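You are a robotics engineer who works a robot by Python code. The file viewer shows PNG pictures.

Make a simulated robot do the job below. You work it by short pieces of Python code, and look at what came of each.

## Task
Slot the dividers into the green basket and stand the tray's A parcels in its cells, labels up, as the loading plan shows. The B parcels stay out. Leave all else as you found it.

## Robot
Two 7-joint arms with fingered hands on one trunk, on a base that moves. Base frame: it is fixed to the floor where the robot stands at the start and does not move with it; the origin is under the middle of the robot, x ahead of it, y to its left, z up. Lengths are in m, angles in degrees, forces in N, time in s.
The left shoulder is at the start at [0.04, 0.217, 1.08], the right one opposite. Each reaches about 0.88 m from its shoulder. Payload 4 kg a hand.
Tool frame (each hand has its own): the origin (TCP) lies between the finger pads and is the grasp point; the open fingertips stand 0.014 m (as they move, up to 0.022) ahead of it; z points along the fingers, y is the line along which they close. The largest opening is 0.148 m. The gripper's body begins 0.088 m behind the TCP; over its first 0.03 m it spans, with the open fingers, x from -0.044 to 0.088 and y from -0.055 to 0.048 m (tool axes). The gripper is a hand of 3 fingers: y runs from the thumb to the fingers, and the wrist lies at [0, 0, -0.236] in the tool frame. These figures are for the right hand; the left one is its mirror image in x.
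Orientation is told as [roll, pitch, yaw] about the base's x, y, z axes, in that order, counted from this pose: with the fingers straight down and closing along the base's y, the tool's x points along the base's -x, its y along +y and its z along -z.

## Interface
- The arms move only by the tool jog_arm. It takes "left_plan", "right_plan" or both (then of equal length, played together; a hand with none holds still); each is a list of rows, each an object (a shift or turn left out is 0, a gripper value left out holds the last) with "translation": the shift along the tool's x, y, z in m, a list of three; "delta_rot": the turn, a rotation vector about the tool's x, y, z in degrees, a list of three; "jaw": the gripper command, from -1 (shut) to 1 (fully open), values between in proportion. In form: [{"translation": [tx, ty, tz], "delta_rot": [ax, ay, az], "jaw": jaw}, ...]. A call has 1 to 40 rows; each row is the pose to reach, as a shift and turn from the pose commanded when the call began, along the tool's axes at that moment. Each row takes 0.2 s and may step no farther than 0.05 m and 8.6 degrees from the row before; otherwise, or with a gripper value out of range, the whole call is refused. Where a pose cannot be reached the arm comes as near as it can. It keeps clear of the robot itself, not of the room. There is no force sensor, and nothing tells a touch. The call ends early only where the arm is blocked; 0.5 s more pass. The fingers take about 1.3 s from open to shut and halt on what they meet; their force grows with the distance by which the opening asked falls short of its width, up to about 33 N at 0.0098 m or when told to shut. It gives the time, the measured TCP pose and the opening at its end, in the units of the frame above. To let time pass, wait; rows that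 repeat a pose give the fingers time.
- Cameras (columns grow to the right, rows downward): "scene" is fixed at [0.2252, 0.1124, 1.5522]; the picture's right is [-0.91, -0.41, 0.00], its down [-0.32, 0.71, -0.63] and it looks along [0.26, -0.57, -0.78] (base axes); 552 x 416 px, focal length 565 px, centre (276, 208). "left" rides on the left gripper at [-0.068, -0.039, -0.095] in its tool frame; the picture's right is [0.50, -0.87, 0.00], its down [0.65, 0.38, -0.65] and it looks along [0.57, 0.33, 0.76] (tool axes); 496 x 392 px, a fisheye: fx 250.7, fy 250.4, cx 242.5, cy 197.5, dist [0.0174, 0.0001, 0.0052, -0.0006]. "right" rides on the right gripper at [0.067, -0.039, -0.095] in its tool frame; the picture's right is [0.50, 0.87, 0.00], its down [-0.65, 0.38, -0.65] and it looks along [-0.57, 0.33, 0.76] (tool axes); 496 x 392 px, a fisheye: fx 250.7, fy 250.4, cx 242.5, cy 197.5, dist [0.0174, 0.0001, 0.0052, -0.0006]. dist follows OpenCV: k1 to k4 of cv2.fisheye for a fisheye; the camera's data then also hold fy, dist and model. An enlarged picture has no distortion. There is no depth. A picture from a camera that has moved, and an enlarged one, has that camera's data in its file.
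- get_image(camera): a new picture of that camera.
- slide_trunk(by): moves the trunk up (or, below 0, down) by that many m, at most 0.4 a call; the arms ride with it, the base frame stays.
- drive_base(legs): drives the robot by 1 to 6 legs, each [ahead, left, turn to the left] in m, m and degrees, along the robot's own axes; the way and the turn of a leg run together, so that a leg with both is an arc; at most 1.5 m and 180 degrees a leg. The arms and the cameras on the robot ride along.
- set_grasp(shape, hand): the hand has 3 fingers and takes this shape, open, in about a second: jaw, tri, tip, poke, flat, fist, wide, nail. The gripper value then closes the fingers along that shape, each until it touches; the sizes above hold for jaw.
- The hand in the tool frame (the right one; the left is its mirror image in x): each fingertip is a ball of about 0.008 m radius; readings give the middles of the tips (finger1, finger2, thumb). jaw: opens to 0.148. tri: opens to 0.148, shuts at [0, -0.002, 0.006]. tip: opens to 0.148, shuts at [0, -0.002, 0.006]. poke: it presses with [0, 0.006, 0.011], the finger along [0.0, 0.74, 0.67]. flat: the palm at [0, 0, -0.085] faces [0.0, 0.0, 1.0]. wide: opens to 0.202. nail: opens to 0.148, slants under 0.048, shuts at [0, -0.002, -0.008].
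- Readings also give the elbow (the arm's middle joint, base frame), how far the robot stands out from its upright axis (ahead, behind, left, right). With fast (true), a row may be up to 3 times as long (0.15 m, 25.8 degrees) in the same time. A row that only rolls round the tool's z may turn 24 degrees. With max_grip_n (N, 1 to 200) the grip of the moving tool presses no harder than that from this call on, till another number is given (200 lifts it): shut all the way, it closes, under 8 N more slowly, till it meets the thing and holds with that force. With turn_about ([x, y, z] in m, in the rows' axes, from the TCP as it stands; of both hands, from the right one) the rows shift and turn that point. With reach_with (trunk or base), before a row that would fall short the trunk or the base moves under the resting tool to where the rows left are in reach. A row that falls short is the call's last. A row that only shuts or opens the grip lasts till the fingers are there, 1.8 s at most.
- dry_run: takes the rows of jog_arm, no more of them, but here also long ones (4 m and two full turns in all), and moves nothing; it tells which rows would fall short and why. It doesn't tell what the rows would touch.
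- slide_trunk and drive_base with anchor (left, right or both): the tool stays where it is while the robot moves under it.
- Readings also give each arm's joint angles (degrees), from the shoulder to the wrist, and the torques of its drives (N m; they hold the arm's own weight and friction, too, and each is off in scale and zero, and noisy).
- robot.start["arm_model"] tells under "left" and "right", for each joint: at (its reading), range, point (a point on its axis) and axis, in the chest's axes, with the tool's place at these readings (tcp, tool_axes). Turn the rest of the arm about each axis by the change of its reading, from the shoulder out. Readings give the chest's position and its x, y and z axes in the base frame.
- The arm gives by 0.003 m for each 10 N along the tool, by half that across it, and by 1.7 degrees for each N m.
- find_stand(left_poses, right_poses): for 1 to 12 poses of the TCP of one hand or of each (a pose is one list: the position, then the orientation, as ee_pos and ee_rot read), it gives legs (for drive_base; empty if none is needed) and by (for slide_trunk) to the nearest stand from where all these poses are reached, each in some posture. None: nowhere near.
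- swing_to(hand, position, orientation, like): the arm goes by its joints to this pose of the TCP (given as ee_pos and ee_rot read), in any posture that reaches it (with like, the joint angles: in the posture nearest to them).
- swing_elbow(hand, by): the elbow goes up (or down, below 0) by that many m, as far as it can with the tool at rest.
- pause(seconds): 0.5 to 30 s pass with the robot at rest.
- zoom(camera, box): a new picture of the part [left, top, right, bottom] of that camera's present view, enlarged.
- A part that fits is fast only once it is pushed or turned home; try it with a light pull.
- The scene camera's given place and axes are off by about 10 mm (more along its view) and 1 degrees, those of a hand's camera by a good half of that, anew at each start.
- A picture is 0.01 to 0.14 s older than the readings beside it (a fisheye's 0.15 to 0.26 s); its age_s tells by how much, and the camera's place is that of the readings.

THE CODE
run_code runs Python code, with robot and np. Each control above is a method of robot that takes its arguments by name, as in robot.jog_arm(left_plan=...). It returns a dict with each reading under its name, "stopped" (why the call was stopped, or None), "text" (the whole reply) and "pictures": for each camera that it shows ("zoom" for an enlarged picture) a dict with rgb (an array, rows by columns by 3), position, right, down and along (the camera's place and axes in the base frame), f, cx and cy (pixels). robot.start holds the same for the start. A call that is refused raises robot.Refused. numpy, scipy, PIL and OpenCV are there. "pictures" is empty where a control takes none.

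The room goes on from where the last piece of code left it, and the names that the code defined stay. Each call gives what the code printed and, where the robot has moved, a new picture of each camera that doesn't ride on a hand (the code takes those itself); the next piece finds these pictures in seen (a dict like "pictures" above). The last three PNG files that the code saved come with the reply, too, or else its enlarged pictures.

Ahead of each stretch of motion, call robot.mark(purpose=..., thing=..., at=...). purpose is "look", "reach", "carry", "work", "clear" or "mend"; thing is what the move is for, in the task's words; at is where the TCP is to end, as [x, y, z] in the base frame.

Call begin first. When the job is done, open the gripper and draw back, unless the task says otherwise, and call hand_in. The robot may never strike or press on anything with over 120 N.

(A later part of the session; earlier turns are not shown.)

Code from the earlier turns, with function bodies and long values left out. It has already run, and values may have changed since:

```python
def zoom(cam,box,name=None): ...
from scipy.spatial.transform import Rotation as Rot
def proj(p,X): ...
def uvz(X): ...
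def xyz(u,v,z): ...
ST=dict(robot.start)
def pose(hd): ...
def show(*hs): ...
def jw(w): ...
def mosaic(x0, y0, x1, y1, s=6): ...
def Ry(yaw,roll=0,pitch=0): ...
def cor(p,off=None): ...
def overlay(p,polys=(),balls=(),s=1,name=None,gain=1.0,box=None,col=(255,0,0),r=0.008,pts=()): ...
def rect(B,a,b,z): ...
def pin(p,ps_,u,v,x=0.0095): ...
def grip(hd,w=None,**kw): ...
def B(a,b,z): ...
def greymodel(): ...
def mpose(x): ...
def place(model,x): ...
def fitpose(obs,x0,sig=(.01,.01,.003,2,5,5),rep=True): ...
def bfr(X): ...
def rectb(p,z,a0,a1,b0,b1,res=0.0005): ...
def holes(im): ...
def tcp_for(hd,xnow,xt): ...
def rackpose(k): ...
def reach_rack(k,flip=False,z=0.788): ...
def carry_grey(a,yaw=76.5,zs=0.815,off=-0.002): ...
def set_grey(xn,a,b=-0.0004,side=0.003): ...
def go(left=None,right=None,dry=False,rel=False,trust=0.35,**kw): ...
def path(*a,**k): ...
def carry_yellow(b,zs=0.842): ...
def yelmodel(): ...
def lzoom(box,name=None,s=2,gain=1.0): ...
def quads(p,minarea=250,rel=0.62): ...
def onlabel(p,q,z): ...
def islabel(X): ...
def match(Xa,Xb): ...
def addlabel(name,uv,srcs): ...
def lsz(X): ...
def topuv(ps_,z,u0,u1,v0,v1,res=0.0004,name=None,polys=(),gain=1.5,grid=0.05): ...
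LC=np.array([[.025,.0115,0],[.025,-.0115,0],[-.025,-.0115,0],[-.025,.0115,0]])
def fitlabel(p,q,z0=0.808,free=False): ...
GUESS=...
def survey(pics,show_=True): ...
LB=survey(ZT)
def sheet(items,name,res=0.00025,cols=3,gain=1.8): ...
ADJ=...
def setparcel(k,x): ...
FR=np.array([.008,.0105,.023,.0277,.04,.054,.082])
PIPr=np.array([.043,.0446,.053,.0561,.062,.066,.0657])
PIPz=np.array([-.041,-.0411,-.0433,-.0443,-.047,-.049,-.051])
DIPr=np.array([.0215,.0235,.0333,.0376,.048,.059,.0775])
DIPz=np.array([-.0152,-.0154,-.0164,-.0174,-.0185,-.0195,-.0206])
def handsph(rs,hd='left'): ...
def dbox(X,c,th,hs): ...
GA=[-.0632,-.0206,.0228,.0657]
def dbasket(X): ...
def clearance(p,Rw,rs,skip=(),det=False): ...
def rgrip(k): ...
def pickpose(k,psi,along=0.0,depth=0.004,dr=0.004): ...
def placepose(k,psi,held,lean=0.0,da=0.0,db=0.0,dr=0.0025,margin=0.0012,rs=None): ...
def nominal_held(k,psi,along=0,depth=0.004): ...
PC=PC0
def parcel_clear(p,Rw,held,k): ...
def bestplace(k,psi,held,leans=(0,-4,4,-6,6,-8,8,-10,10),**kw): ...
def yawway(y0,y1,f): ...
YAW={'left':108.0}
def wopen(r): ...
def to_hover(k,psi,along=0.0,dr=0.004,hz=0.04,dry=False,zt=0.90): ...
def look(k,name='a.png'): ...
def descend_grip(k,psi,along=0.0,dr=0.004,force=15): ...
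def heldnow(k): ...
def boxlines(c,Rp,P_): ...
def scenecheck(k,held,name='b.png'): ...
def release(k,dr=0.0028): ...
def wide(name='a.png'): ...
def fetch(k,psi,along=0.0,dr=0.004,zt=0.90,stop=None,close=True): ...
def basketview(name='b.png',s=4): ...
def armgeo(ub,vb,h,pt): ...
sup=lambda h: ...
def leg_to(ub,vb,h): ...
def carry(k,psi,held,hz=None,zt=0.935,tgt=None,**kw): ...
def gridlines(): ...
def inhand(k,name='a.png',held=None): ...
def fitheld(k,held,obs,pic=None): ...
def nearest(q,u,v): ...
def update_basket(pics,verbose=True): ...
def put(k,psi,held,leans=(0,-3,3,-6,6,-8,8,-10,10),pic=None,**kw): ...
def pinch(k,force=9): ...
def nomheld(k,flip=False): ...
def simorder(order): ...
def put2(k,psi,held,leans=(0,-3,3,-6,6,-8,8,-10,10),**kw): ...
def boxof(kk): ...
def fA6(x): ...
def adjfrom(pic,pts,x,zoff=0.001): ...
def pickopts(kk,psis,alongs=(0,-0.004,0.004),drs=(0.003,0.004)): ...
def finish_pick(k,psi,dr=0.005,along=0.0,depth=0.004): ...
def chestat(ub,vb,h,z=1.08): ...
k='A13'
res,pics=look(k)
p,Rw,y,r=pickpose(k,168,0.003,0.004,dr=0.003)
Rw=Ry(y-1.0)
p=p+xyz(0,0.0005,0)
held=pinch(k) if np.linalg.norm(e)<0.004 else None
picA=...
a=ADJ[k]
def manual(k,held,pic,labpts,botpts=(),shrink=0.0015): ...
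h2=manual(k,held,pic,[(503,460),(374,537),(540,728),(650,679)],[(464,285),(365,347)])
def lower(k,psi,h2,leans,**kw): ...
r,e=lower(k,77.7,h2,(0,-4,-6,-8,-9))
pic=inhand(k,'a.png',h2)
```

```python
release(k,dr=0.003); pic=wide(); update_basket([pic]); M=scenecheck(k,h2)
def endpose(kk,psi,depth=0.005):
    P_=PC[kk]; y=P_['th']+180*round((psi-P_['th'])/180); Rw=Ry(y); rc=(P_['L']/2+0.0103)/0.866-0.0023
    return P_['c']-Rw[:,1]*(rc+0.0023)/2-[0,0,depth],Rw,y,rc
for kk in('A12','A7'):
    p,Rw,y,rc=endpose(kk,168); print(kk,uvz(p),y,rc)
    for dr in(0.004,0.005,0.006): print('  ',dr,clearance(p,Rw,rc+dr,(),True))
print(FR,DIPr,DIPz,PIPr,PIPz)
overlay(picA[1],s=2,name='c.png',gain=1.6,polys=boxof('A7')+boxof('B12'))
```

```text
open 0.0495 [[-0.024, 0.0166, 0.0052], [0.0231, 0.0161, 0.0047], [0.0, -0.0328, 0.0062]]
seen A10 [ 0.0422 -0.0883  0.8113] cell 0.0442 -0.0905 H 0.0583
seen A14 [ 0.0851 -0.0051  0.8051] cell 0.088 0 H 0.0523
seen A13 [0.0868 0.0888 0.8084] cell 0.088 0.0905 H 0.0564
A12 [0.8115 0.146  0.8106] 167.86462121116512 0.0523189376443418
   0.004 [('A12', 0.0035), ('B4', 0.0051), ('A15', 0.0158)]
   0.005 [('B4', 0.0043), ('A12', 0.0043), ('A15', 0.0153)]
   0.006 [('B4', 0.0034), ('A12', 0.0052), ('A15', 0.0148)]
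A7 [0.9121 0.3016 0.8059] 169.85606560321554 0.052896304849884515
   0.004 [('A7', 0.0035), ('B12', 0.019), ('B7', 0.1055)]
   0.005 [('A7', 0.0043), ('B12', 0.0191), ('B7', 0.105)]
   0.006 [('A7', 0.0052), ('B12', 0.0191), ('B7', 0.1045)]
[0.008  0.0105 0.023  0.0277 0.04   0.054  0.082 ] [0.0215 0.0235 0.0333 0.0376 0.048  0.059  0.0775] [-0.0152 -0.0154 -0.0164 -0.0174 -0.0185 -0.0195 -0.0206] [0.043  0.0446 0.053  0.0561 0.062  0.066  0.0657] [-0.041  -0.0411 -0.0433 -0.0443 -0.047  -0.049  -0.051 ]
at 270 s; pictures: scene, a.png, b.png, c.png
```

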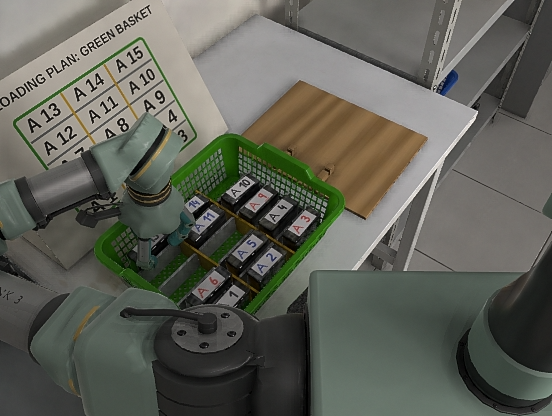

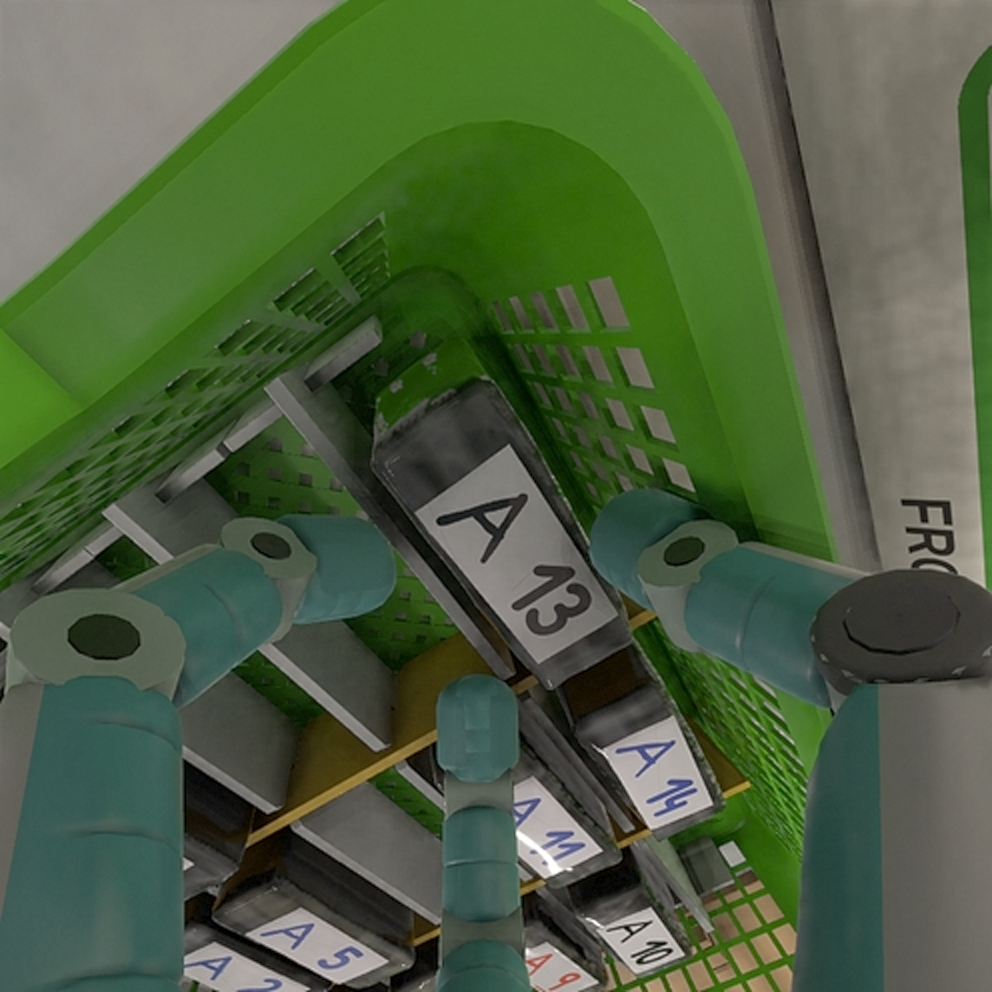

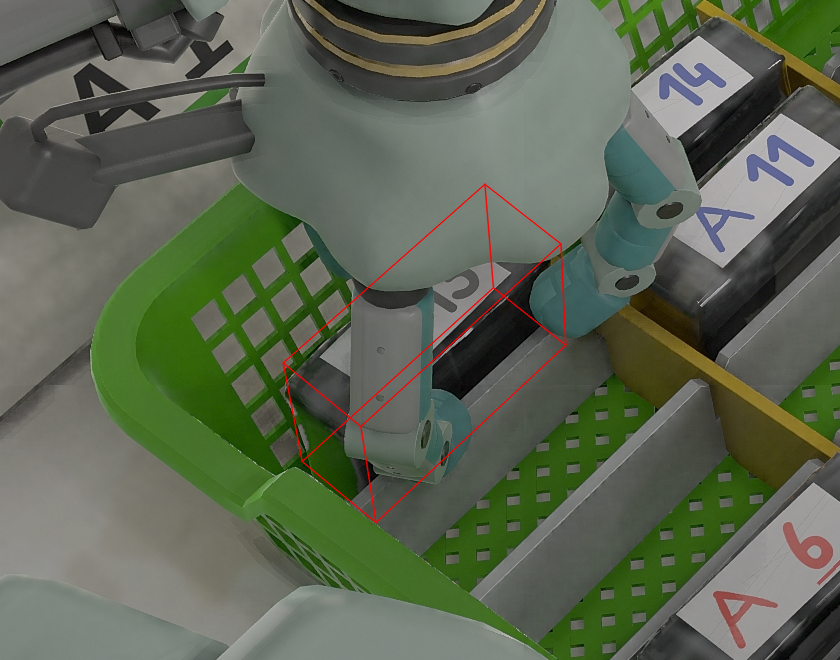

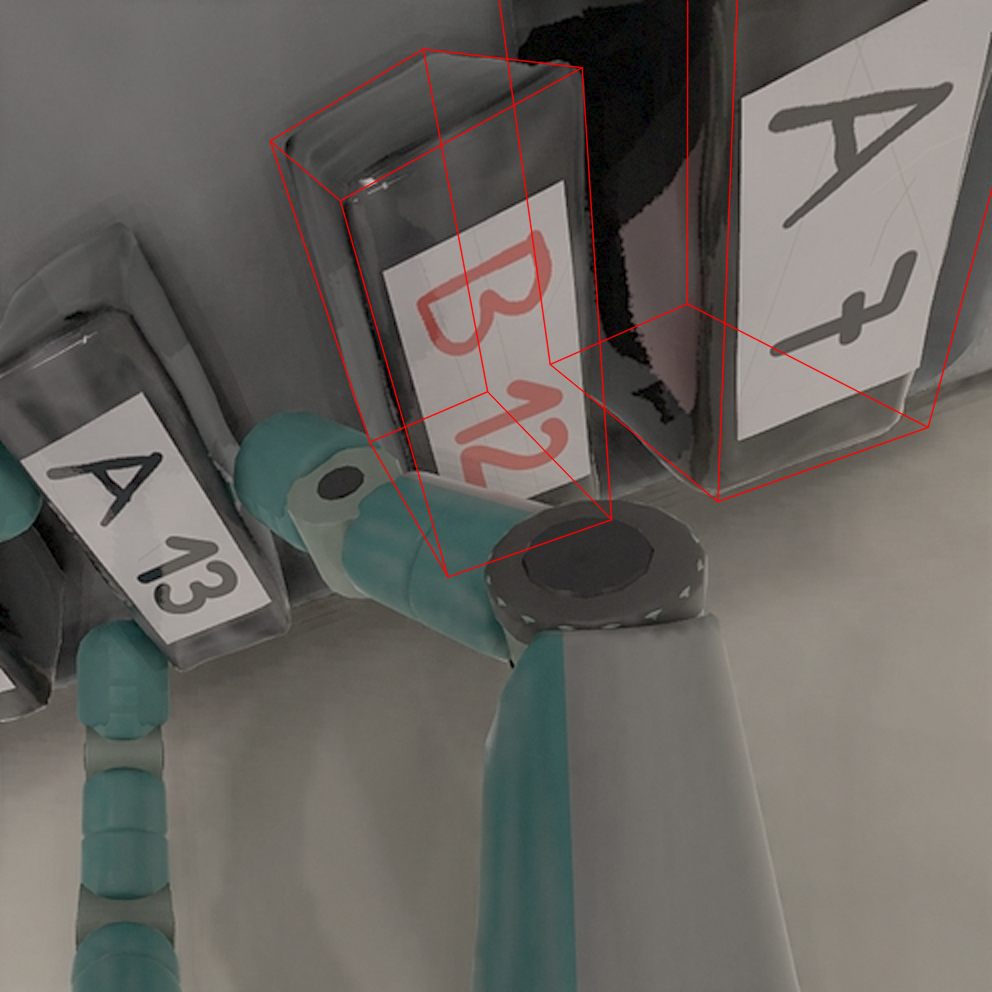

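```python
def goto_end(k,psi,dr=0.005,stop=0.028,zt=0.90):
    p,Rw,y,rc=endpose(k,psi); p0,R0_=pose('left'); y0=YAW['left']; wp=[]
    if p0[2]<zt-0.01:
        wp+=[(p0+[0,0,0.012]-R0_[:,2]*0.012,None,None,0.02)]; p0=p0+[0,0,zt-p0[2]]-np.r_[R0_[:2,2],0]*0.04; wp+=[(p0,Ry(y0))]
    ov=p.copy(); ov[2]=zt-0.015; mid=xyz(0.70,0.03+0.25*(uvz(ov)[1]-0.05),zt)
    f=np.linalg.norm(mid-p0)/(np.linalg.norm(mid-p0)+np.linalg.norm(ov-mid))
    wp+=[(mid,Ry(yawway(y0,y,f))),(ov,Rw,jw(wopen(rc+dr))),(p+[0,0,stop+0.004],None,None,0.035),(p+[0,0,stop],None,None,0.004)]
    if not go(left=wp+[(p,None)],dry=True,wmax=8.0): return False
    robot.mark(purpose='reach',thing='parcel '+k[0]+' '+k[1:],at=list(map(float,p)))
    go(left=wp,wmax=8.0); YAW['left']=y; show('left'); print(uvz(pose('left')[0]-p),ST['left_fingertips']); return True
k='A12'; goto_end(k,168); res,pics=look(k)
pic=lzoom([60,20,380,300]); overlay(pic,s=2,name='b.png',gain=1.5,polys=boxof('A12')+boxof('A15')+boxof('B4'))
```

```text
every row is in reach
left xyz [0.8239, -0.0295, 0.8382] uvz [0.8113 0.1467 0.8382] rot [-0.2, -0.1, 167.7] w 0.097 q [70.2, 106.1, -80.2, 98.3, -115.2, 96.2, 106.6] elbow [0.5989 0.3203 1.12  ]
t 273.9 stopped None base [0.1423, -0.0745, -65.5] chest [0.1405, -0.0777, 1.0912]
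[-0.0003  0.0007  0.0276] [[-0.0497, 0.0288, 0.006], [0.0493, 0.0288, 0.0057], [0.0004, -0.0565, 0.0059]]
A12 [0.8103 0.1166 0.8093] -9.7 0.28 2 [0.8093 0.8097]
label moved by [-0.0007 -0.0007 -0.0064] 0.1503562328515765
at 274 s; pictures: scene, a.png, b.png
```

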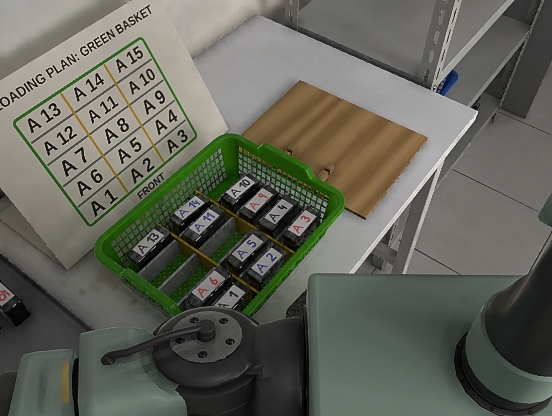

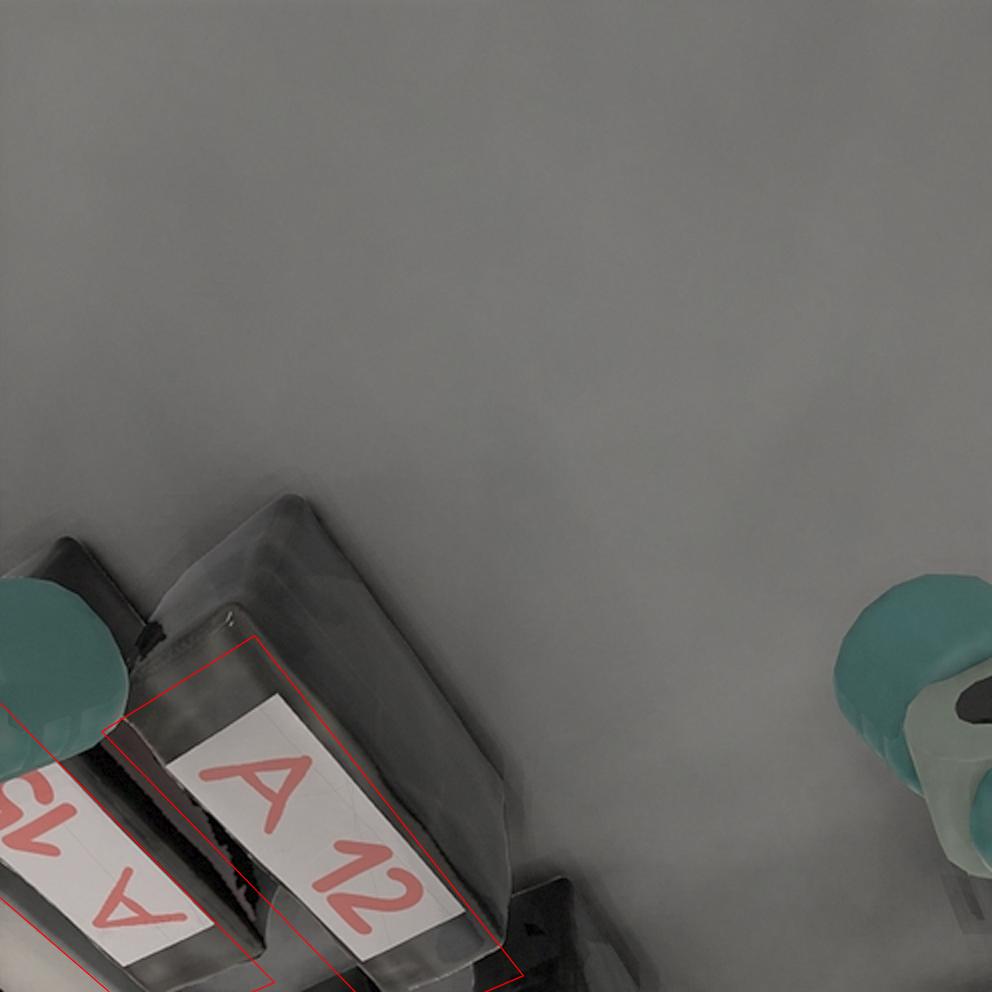

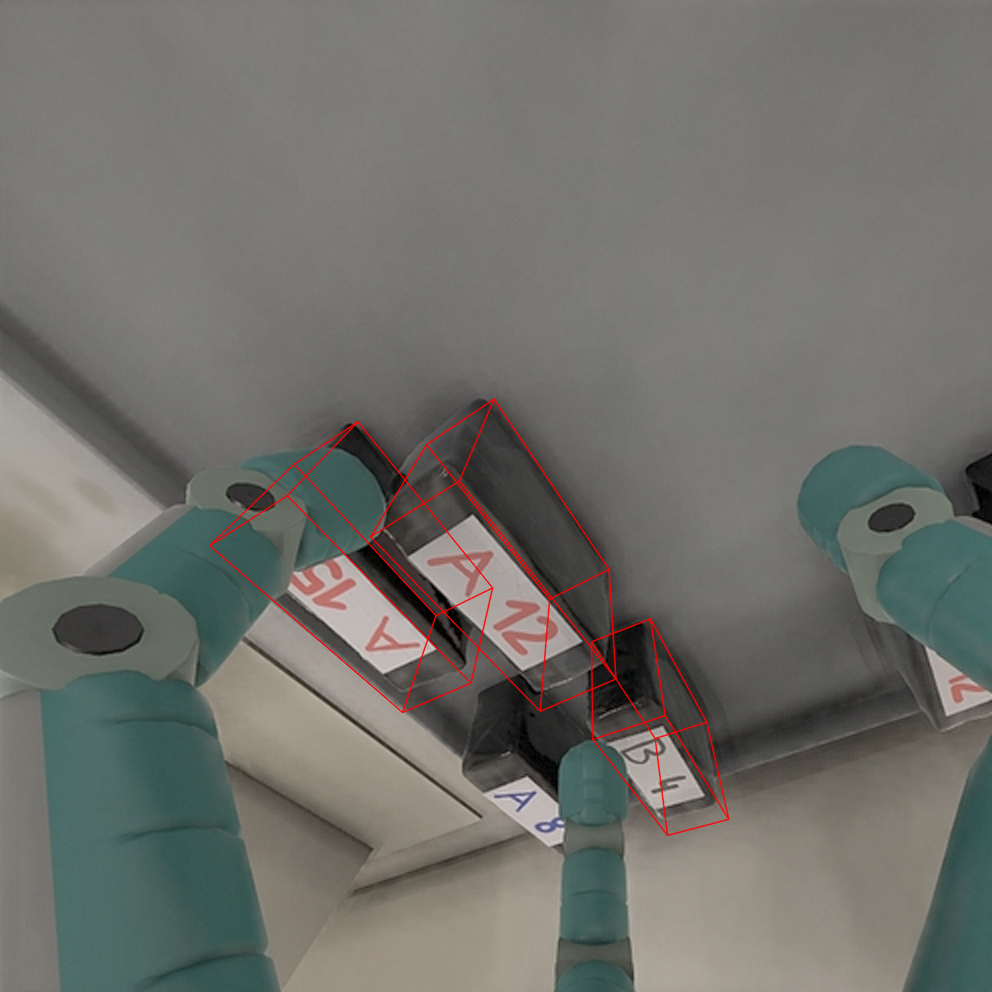

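```python
PC['A12']['c']=PC['A12']['c']+xyz(-0.0004,-0.0005,0)
p,Rw,y,rc=endpose(k,168,depth=0.009); print(clearance(p,Rw,rc+0.005,(),True))
go(left=[(p+[0,0,0.02],Rw,None,0.012),(p,None,None,0.010)]); e=pose('left')[0]-p; print(uvz(e),ST['left_fingertips'])
if np.linalg.norm(e)<0.003:
    grip('left',wopen(rc-0.004),max_grip_n=6); print(ST['left_gripper_width'],ST['left_fingertips'])
pic=lzoom([60,20,380,300]); overlay(pic,s=2,name='b.png',gain=1.5,polys=boxof('A12')+boxof('A15')+boxof('B4'))
res=survey([pic,lzoom([130,110,290,260])])
```

```text
[('A12', 0.0043), ('B4', 0.0044), ('A15', 0.0146)]
[-0.0002 -0.0001  0.0018] [[-0.0497, 0.0288, 0.006], [0.0493, 0.0288, 0.0057], [0.0004, -0.0565, 0.0059]]
0.0846 [[-0.0463, 0.0243, 0.0064], [0.0457, 0.0247, 0.0055], [0.0003, -0.0477, 0.0059]]
A12 [0.8126 0.1199 0.816 ] -9.7 0.36 1 [0.816]
at 277 s; pictures: scene, b.png
```

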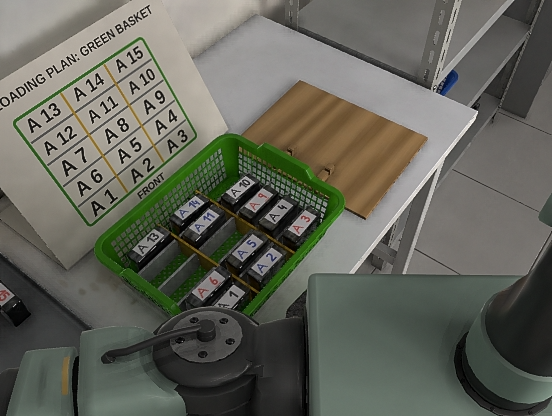

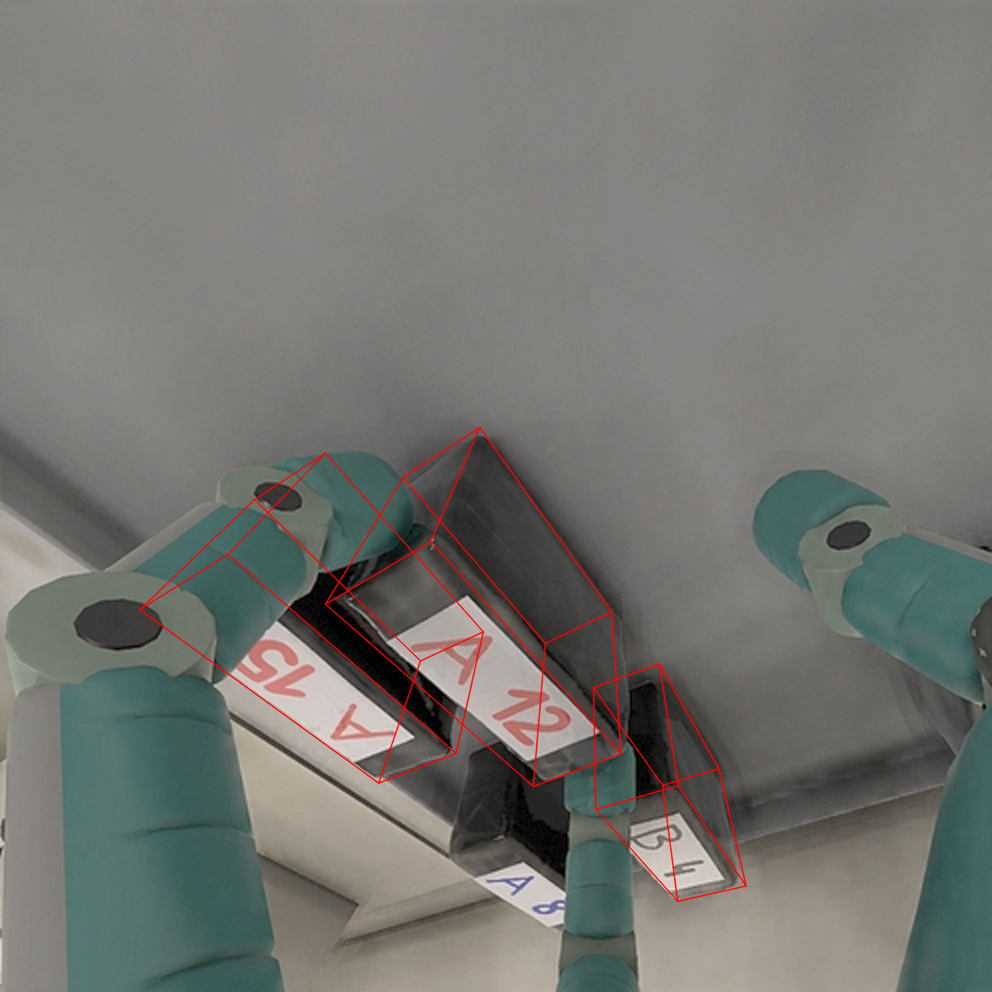

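```python
p1=pose('left')[0]; p2=p1+xyz(0,0.022,0)
robot.mark(purpose='work',thing='parcel A 12',at=list(map(float,p2)))
go(left=[(p1+xyz(0,0.002,0.003),None,None,0.004),(p2+xyz(0,-0.002,0.003),None,None,0.008),(p2,None,None,0.003)]); print(uvz(pose('left')[0]-p2),ST['left_fingertips'])
pic=lzoom([60,20,380,300]); overlay(pic,s=2,name='b.png',gain=1.5,polys=boxof('A12')+boxof('A15')+boxof('B4'))
GUESS['A12']=np.array([0.812,0.14]); res=survey([pic,lzoom([130,110,290,260])])
```

```text
[-0.0006 -0.0006  0.0013] [[-0.0451, 0.0251, 0.0057], [0.0457, 0.025, 0.0062], [0.0003, -0.0477, 0.0059]]
A8 [0.9131 0.0596 0.8091] -12.2 0.3 1 [0.8091]
A12 [0.8109 0.1394 0.8153] -9.5 0.43 1 [0.8153]
at 279 s; pictures: scene, b.png
```

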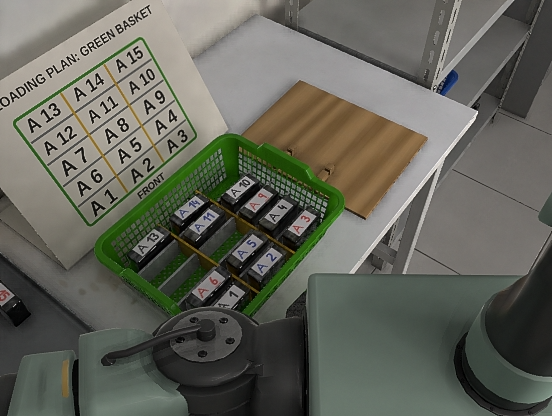

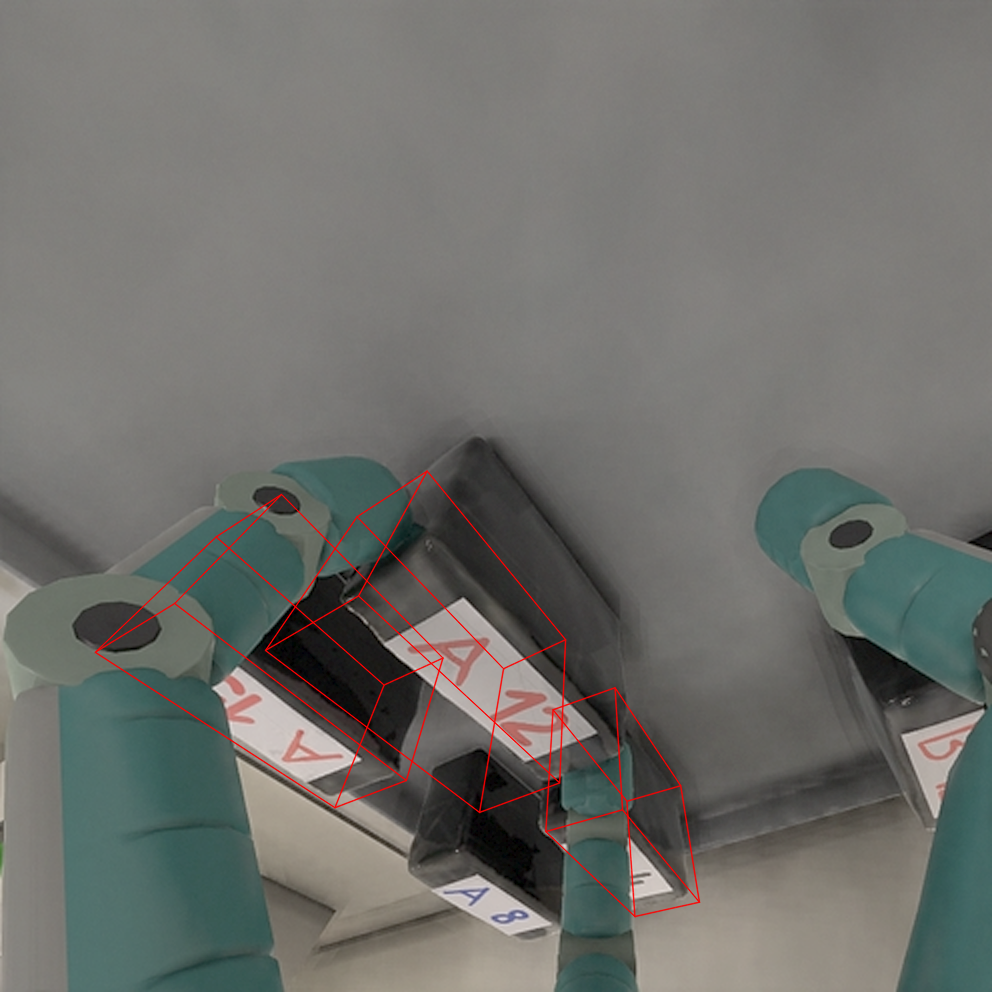

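```python
pn=pickpose(k,168)[0]+xyz(0,0.022,0)
robot.mark(purpose='reach',thing='parcel A 12',at=list(map(float,pn)))
grip('left',wopen(rc+0.003)); print(ST['left_fingertips'])
pic=lzoom([60,20,380,300]); res=survey([pic,lzoom([130,110,290,260]),lzoom([110,80,320,280])])
setparcel('A12',res['A12'][0]); print(PC['A12'])
overlay(pic,s=2,name='b.png',gain=1.5,polys=boxof('A12')+boxof('A15')+boxof('B4'))
p,Rw,y,r=pickpose(k,168,dr=0.005); print(uvz(p),clearance(p,Rw,r,(),True))
```

```text
[[-0.0461, 0.0279, 0.0062], [0.0449, 0.0288, 0.0055], [-0.0004, -0.0544, 0.0061]]
A8 [0.9138 0.059  0.8089] -11.9 0.29 1 [0.8089]
A12 [0.811  0.1368 0.8155] -10.0 0.37 1 [0.8155]
{'c': array([ 0.8212, -0.0384,  0.8155]), 'th': np.float64(-12.252551869457786), 'L': 0.074, 'W': 0.028, 'H': np.float64(0.06150652869993323), 'where': 'tray'}
[0.8106 0.1284 0.8115] [('A12', 0.003), ('A15', 0.0095), ('B4', 0.0233)]
at 280 s; pictures: scene, b.png
```

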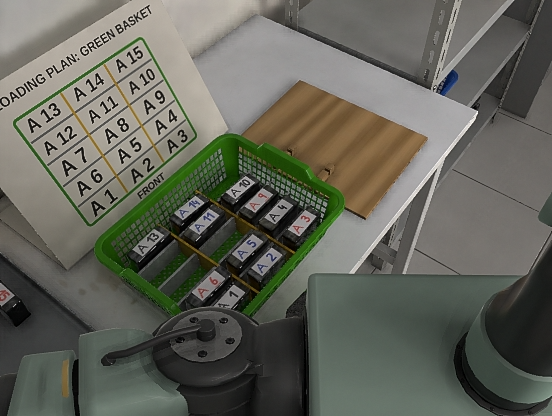

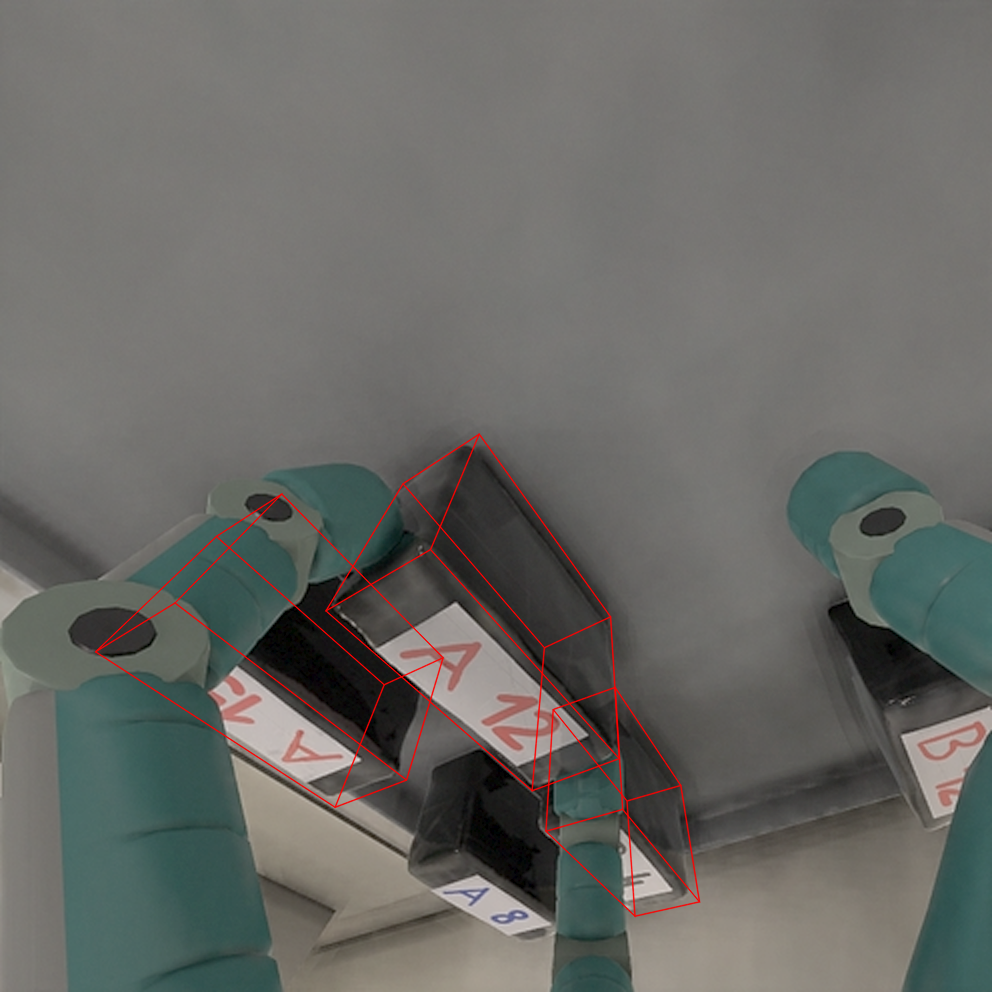

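```python
grip('left',wopen(rc+0.0065)); print(ST['left_fingertips'])
pic=lzoom([60,20,380,300]); res=survey([pic,lzoom([130,110,290,260]),lzoom([110,80,320,280])])
if 'A12' in res: setparcel('A12',res['A12'][0])
p,Rw,y,r=pickpose(k,168,dr=0.005); print(uvz(p),clearance(p,Rw,r,(),True))
p1=pose('left')[0]; zt=PC[k]['c'][2]+0.022
if abs(ST['left_fingertips'][0][0])+abs(ST['left_fingertips'][1][0])>0.096:
    go(left=[(np.r_[p1[:2],zt],None,None,0.014),(np.r_[p[:2],zt+0.002],Rw,jw(wopen(r)),0.010),(np.r_[p[:2],zt-0.002],None,None,0.003)]); show('left'); print(ST['left_fingertips'])
    res,pics=look(k)
```

```text
[[-0.0497, 0.0283, 0.0058], [0.0508, 0.0292, 0.0055], [0.0002, -0.0587, 0.006]]
A8 [0.9134 0.0595 0.8093] -12.1 0.26 1 [0.8093]
A12 [0.8109 0.1349 0.8143] -9.8 0.6 2 [0.8144 0.8143]
[0.8105 0.1265 0.8103] [('A12', 0.003), ('A15', 0.0073), ('B4', 0.023)]
left xyz [0.818, -0.0479, 0.8344] uvz [0.8094 0.1275 0.8344] rot [0.0, 0.1, 167.8] w 0.0528 q [67.9, 104.5, -78.6, 100.0, -114.8, 94.4, 110.7] elbow [0.6073 0.3159 1.1236]
t 284.2 stopped None base [0.1423, -0.0745, -65.5] chest [0.1404, -0.0778, 1.0912]
[[-0.0293, 0.0165, 0.0068], [0.0292, 0.0169, 0.0058], [0.0, -0.0339, 0.0059]]
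A12 [0.8112 0.1349 0.8141] -10.0 0.4 3 [0.8141 0.8141 0.8143]
B4 [0.9162 0.1156 0.8068] -16.6 0.14 1 [0.8068]
label moved by [ 0.0002  0.0176 -0.0016] -0.2109989189817571
at 284 s; pictures: scene, a.png
```

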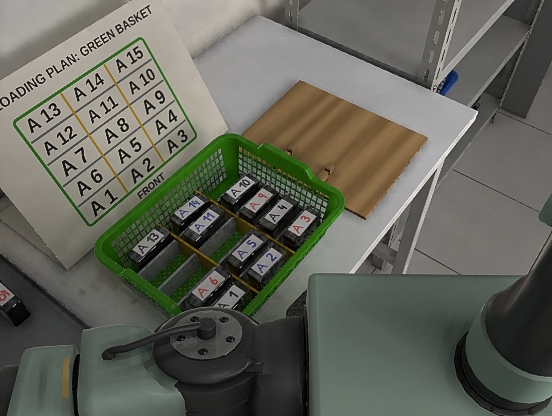

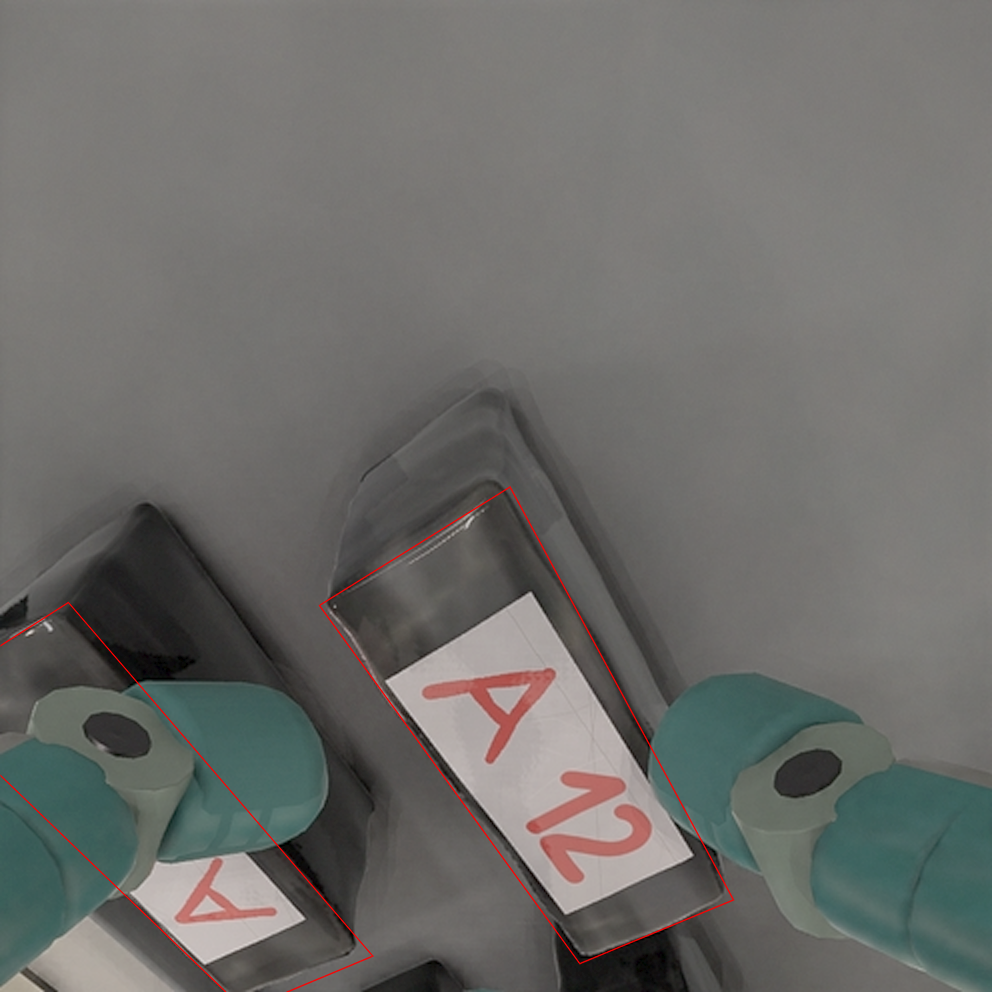

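```python
setparcel('A12',res['A12'][0]); print('B4 was',uvz(LB['B4'][0][:3]) if 'B4' in LB else None); setparcel('B4',res['B4'][0])
held=finish_pick(k,168,dr=0.005,depth=0.0035)
if held is not None and 0.033<ST['left_gripper_width']<0.047:
    tgt=carry(k,77.7,held)
    if tgt: pic=lzoom([110,30,380,290]); h2=fitheld(k,held,[],pic); inhand(k,'a.png',h2); M=scenecheck(k,h2)
else: wide()
```

```text
B4 was [0.9151 0.1174 0.8085]
clearance [('A15', 0.0076), ('B4', 0.0234), ('A8', 0.0343)]
pick error [-0.      0.0003 -0.0003]
width 0.0413 [[-0.0204, 0.0125, 0.0051], [0.0222, 0.0142, 0.0047], [-0.0006, -0.0311, 0.0069]]
held [ 0.0001 -0.0088 -0.004 ] from tips y -0.0094 gap 0.0283
A12 place lean -8 da 0 drop 0.0065 parcel clear 0.0039 [('A13', 0.0013), ('basket', 0.0053), ('grey', 0.0081)]
every row is in reach
left xyz [0.5717, -0.2541, 0.8691] uvz [ 0.6127 -0.1265  0.8691] rot [-7.9, 0.1, 78.1] w 0.0001 q [74.7, 67.9, -69.3, 139.7, -142.0, 129.0, 76.8] elbow [0.7096 0.1192 1.0601]
t 292.0 stopped None base [0.1423, -0.0745, -65.5] chest [0.1402, -0.0776, 1.0945]
[[-0.0051, 0.002, 0.0071], [0.0051, 0.0027, 0.0067], [-0.0001, -0.0073, 0.0058]]
held change [0. 0. 0. 0. 0. 0.] rms 0.0
at 292 s; pictures: scene, a.png, b.png
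```

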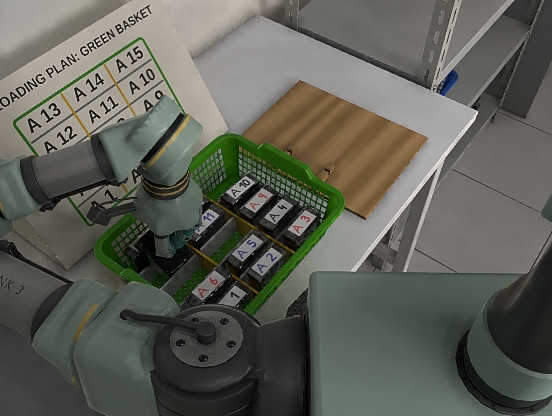

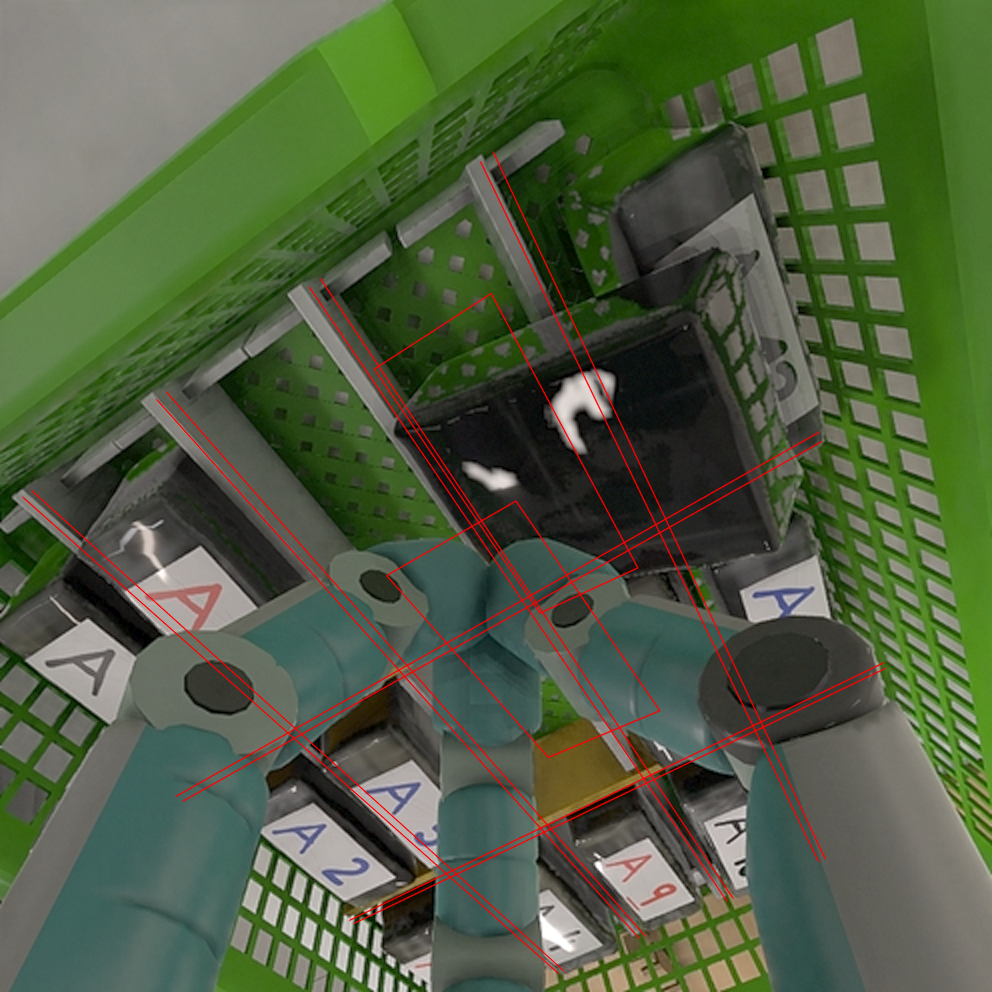

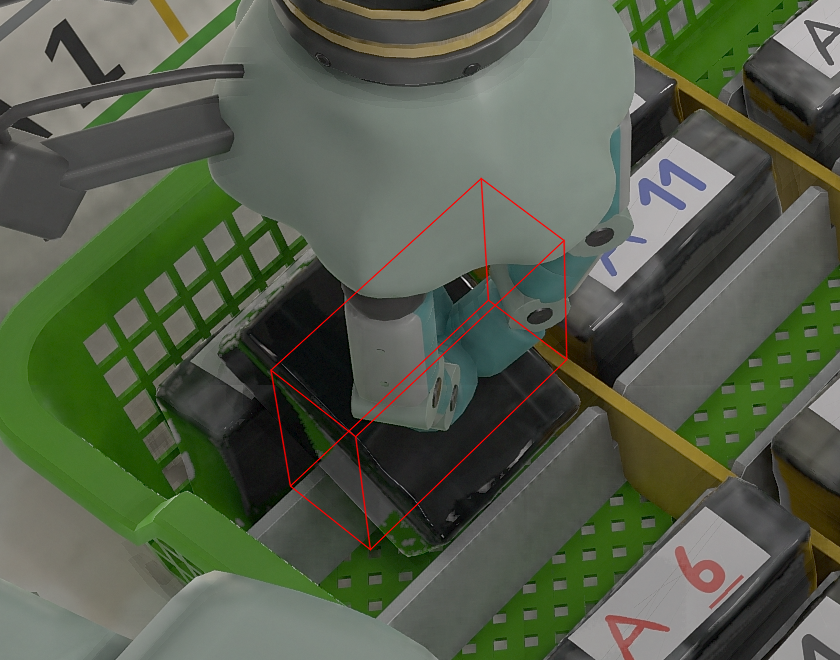

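```python
pa=lzoom([170,50,380,250]); overlay(pa,s=2,name='a.png',gain=1.8)
Ms=mosaic(110,205,215,300,s=9); overlay(Ms,name='b.png',gain=1.8)
rimg=robot.get_image(camera='right')['pictures']['right']; uv=proj(rimg,B(0.05,0.09,0.81))[0]; print(uv)
pr=zoom('right',[int(uv[0]-40),int(uv[1]-32),int(uv[0]+40),min(392,int(uv[1]+32))]); pr['cam']='right'; overlay(pr,s=2,name='c.png',gain=1.3)
print(GA)
```

```text
[346.1805 328.07  ]
[-0.0632, -0.0206, 0.0228, 0.0657]
at 292 s; pictures: a.png, b.png, c.png
```

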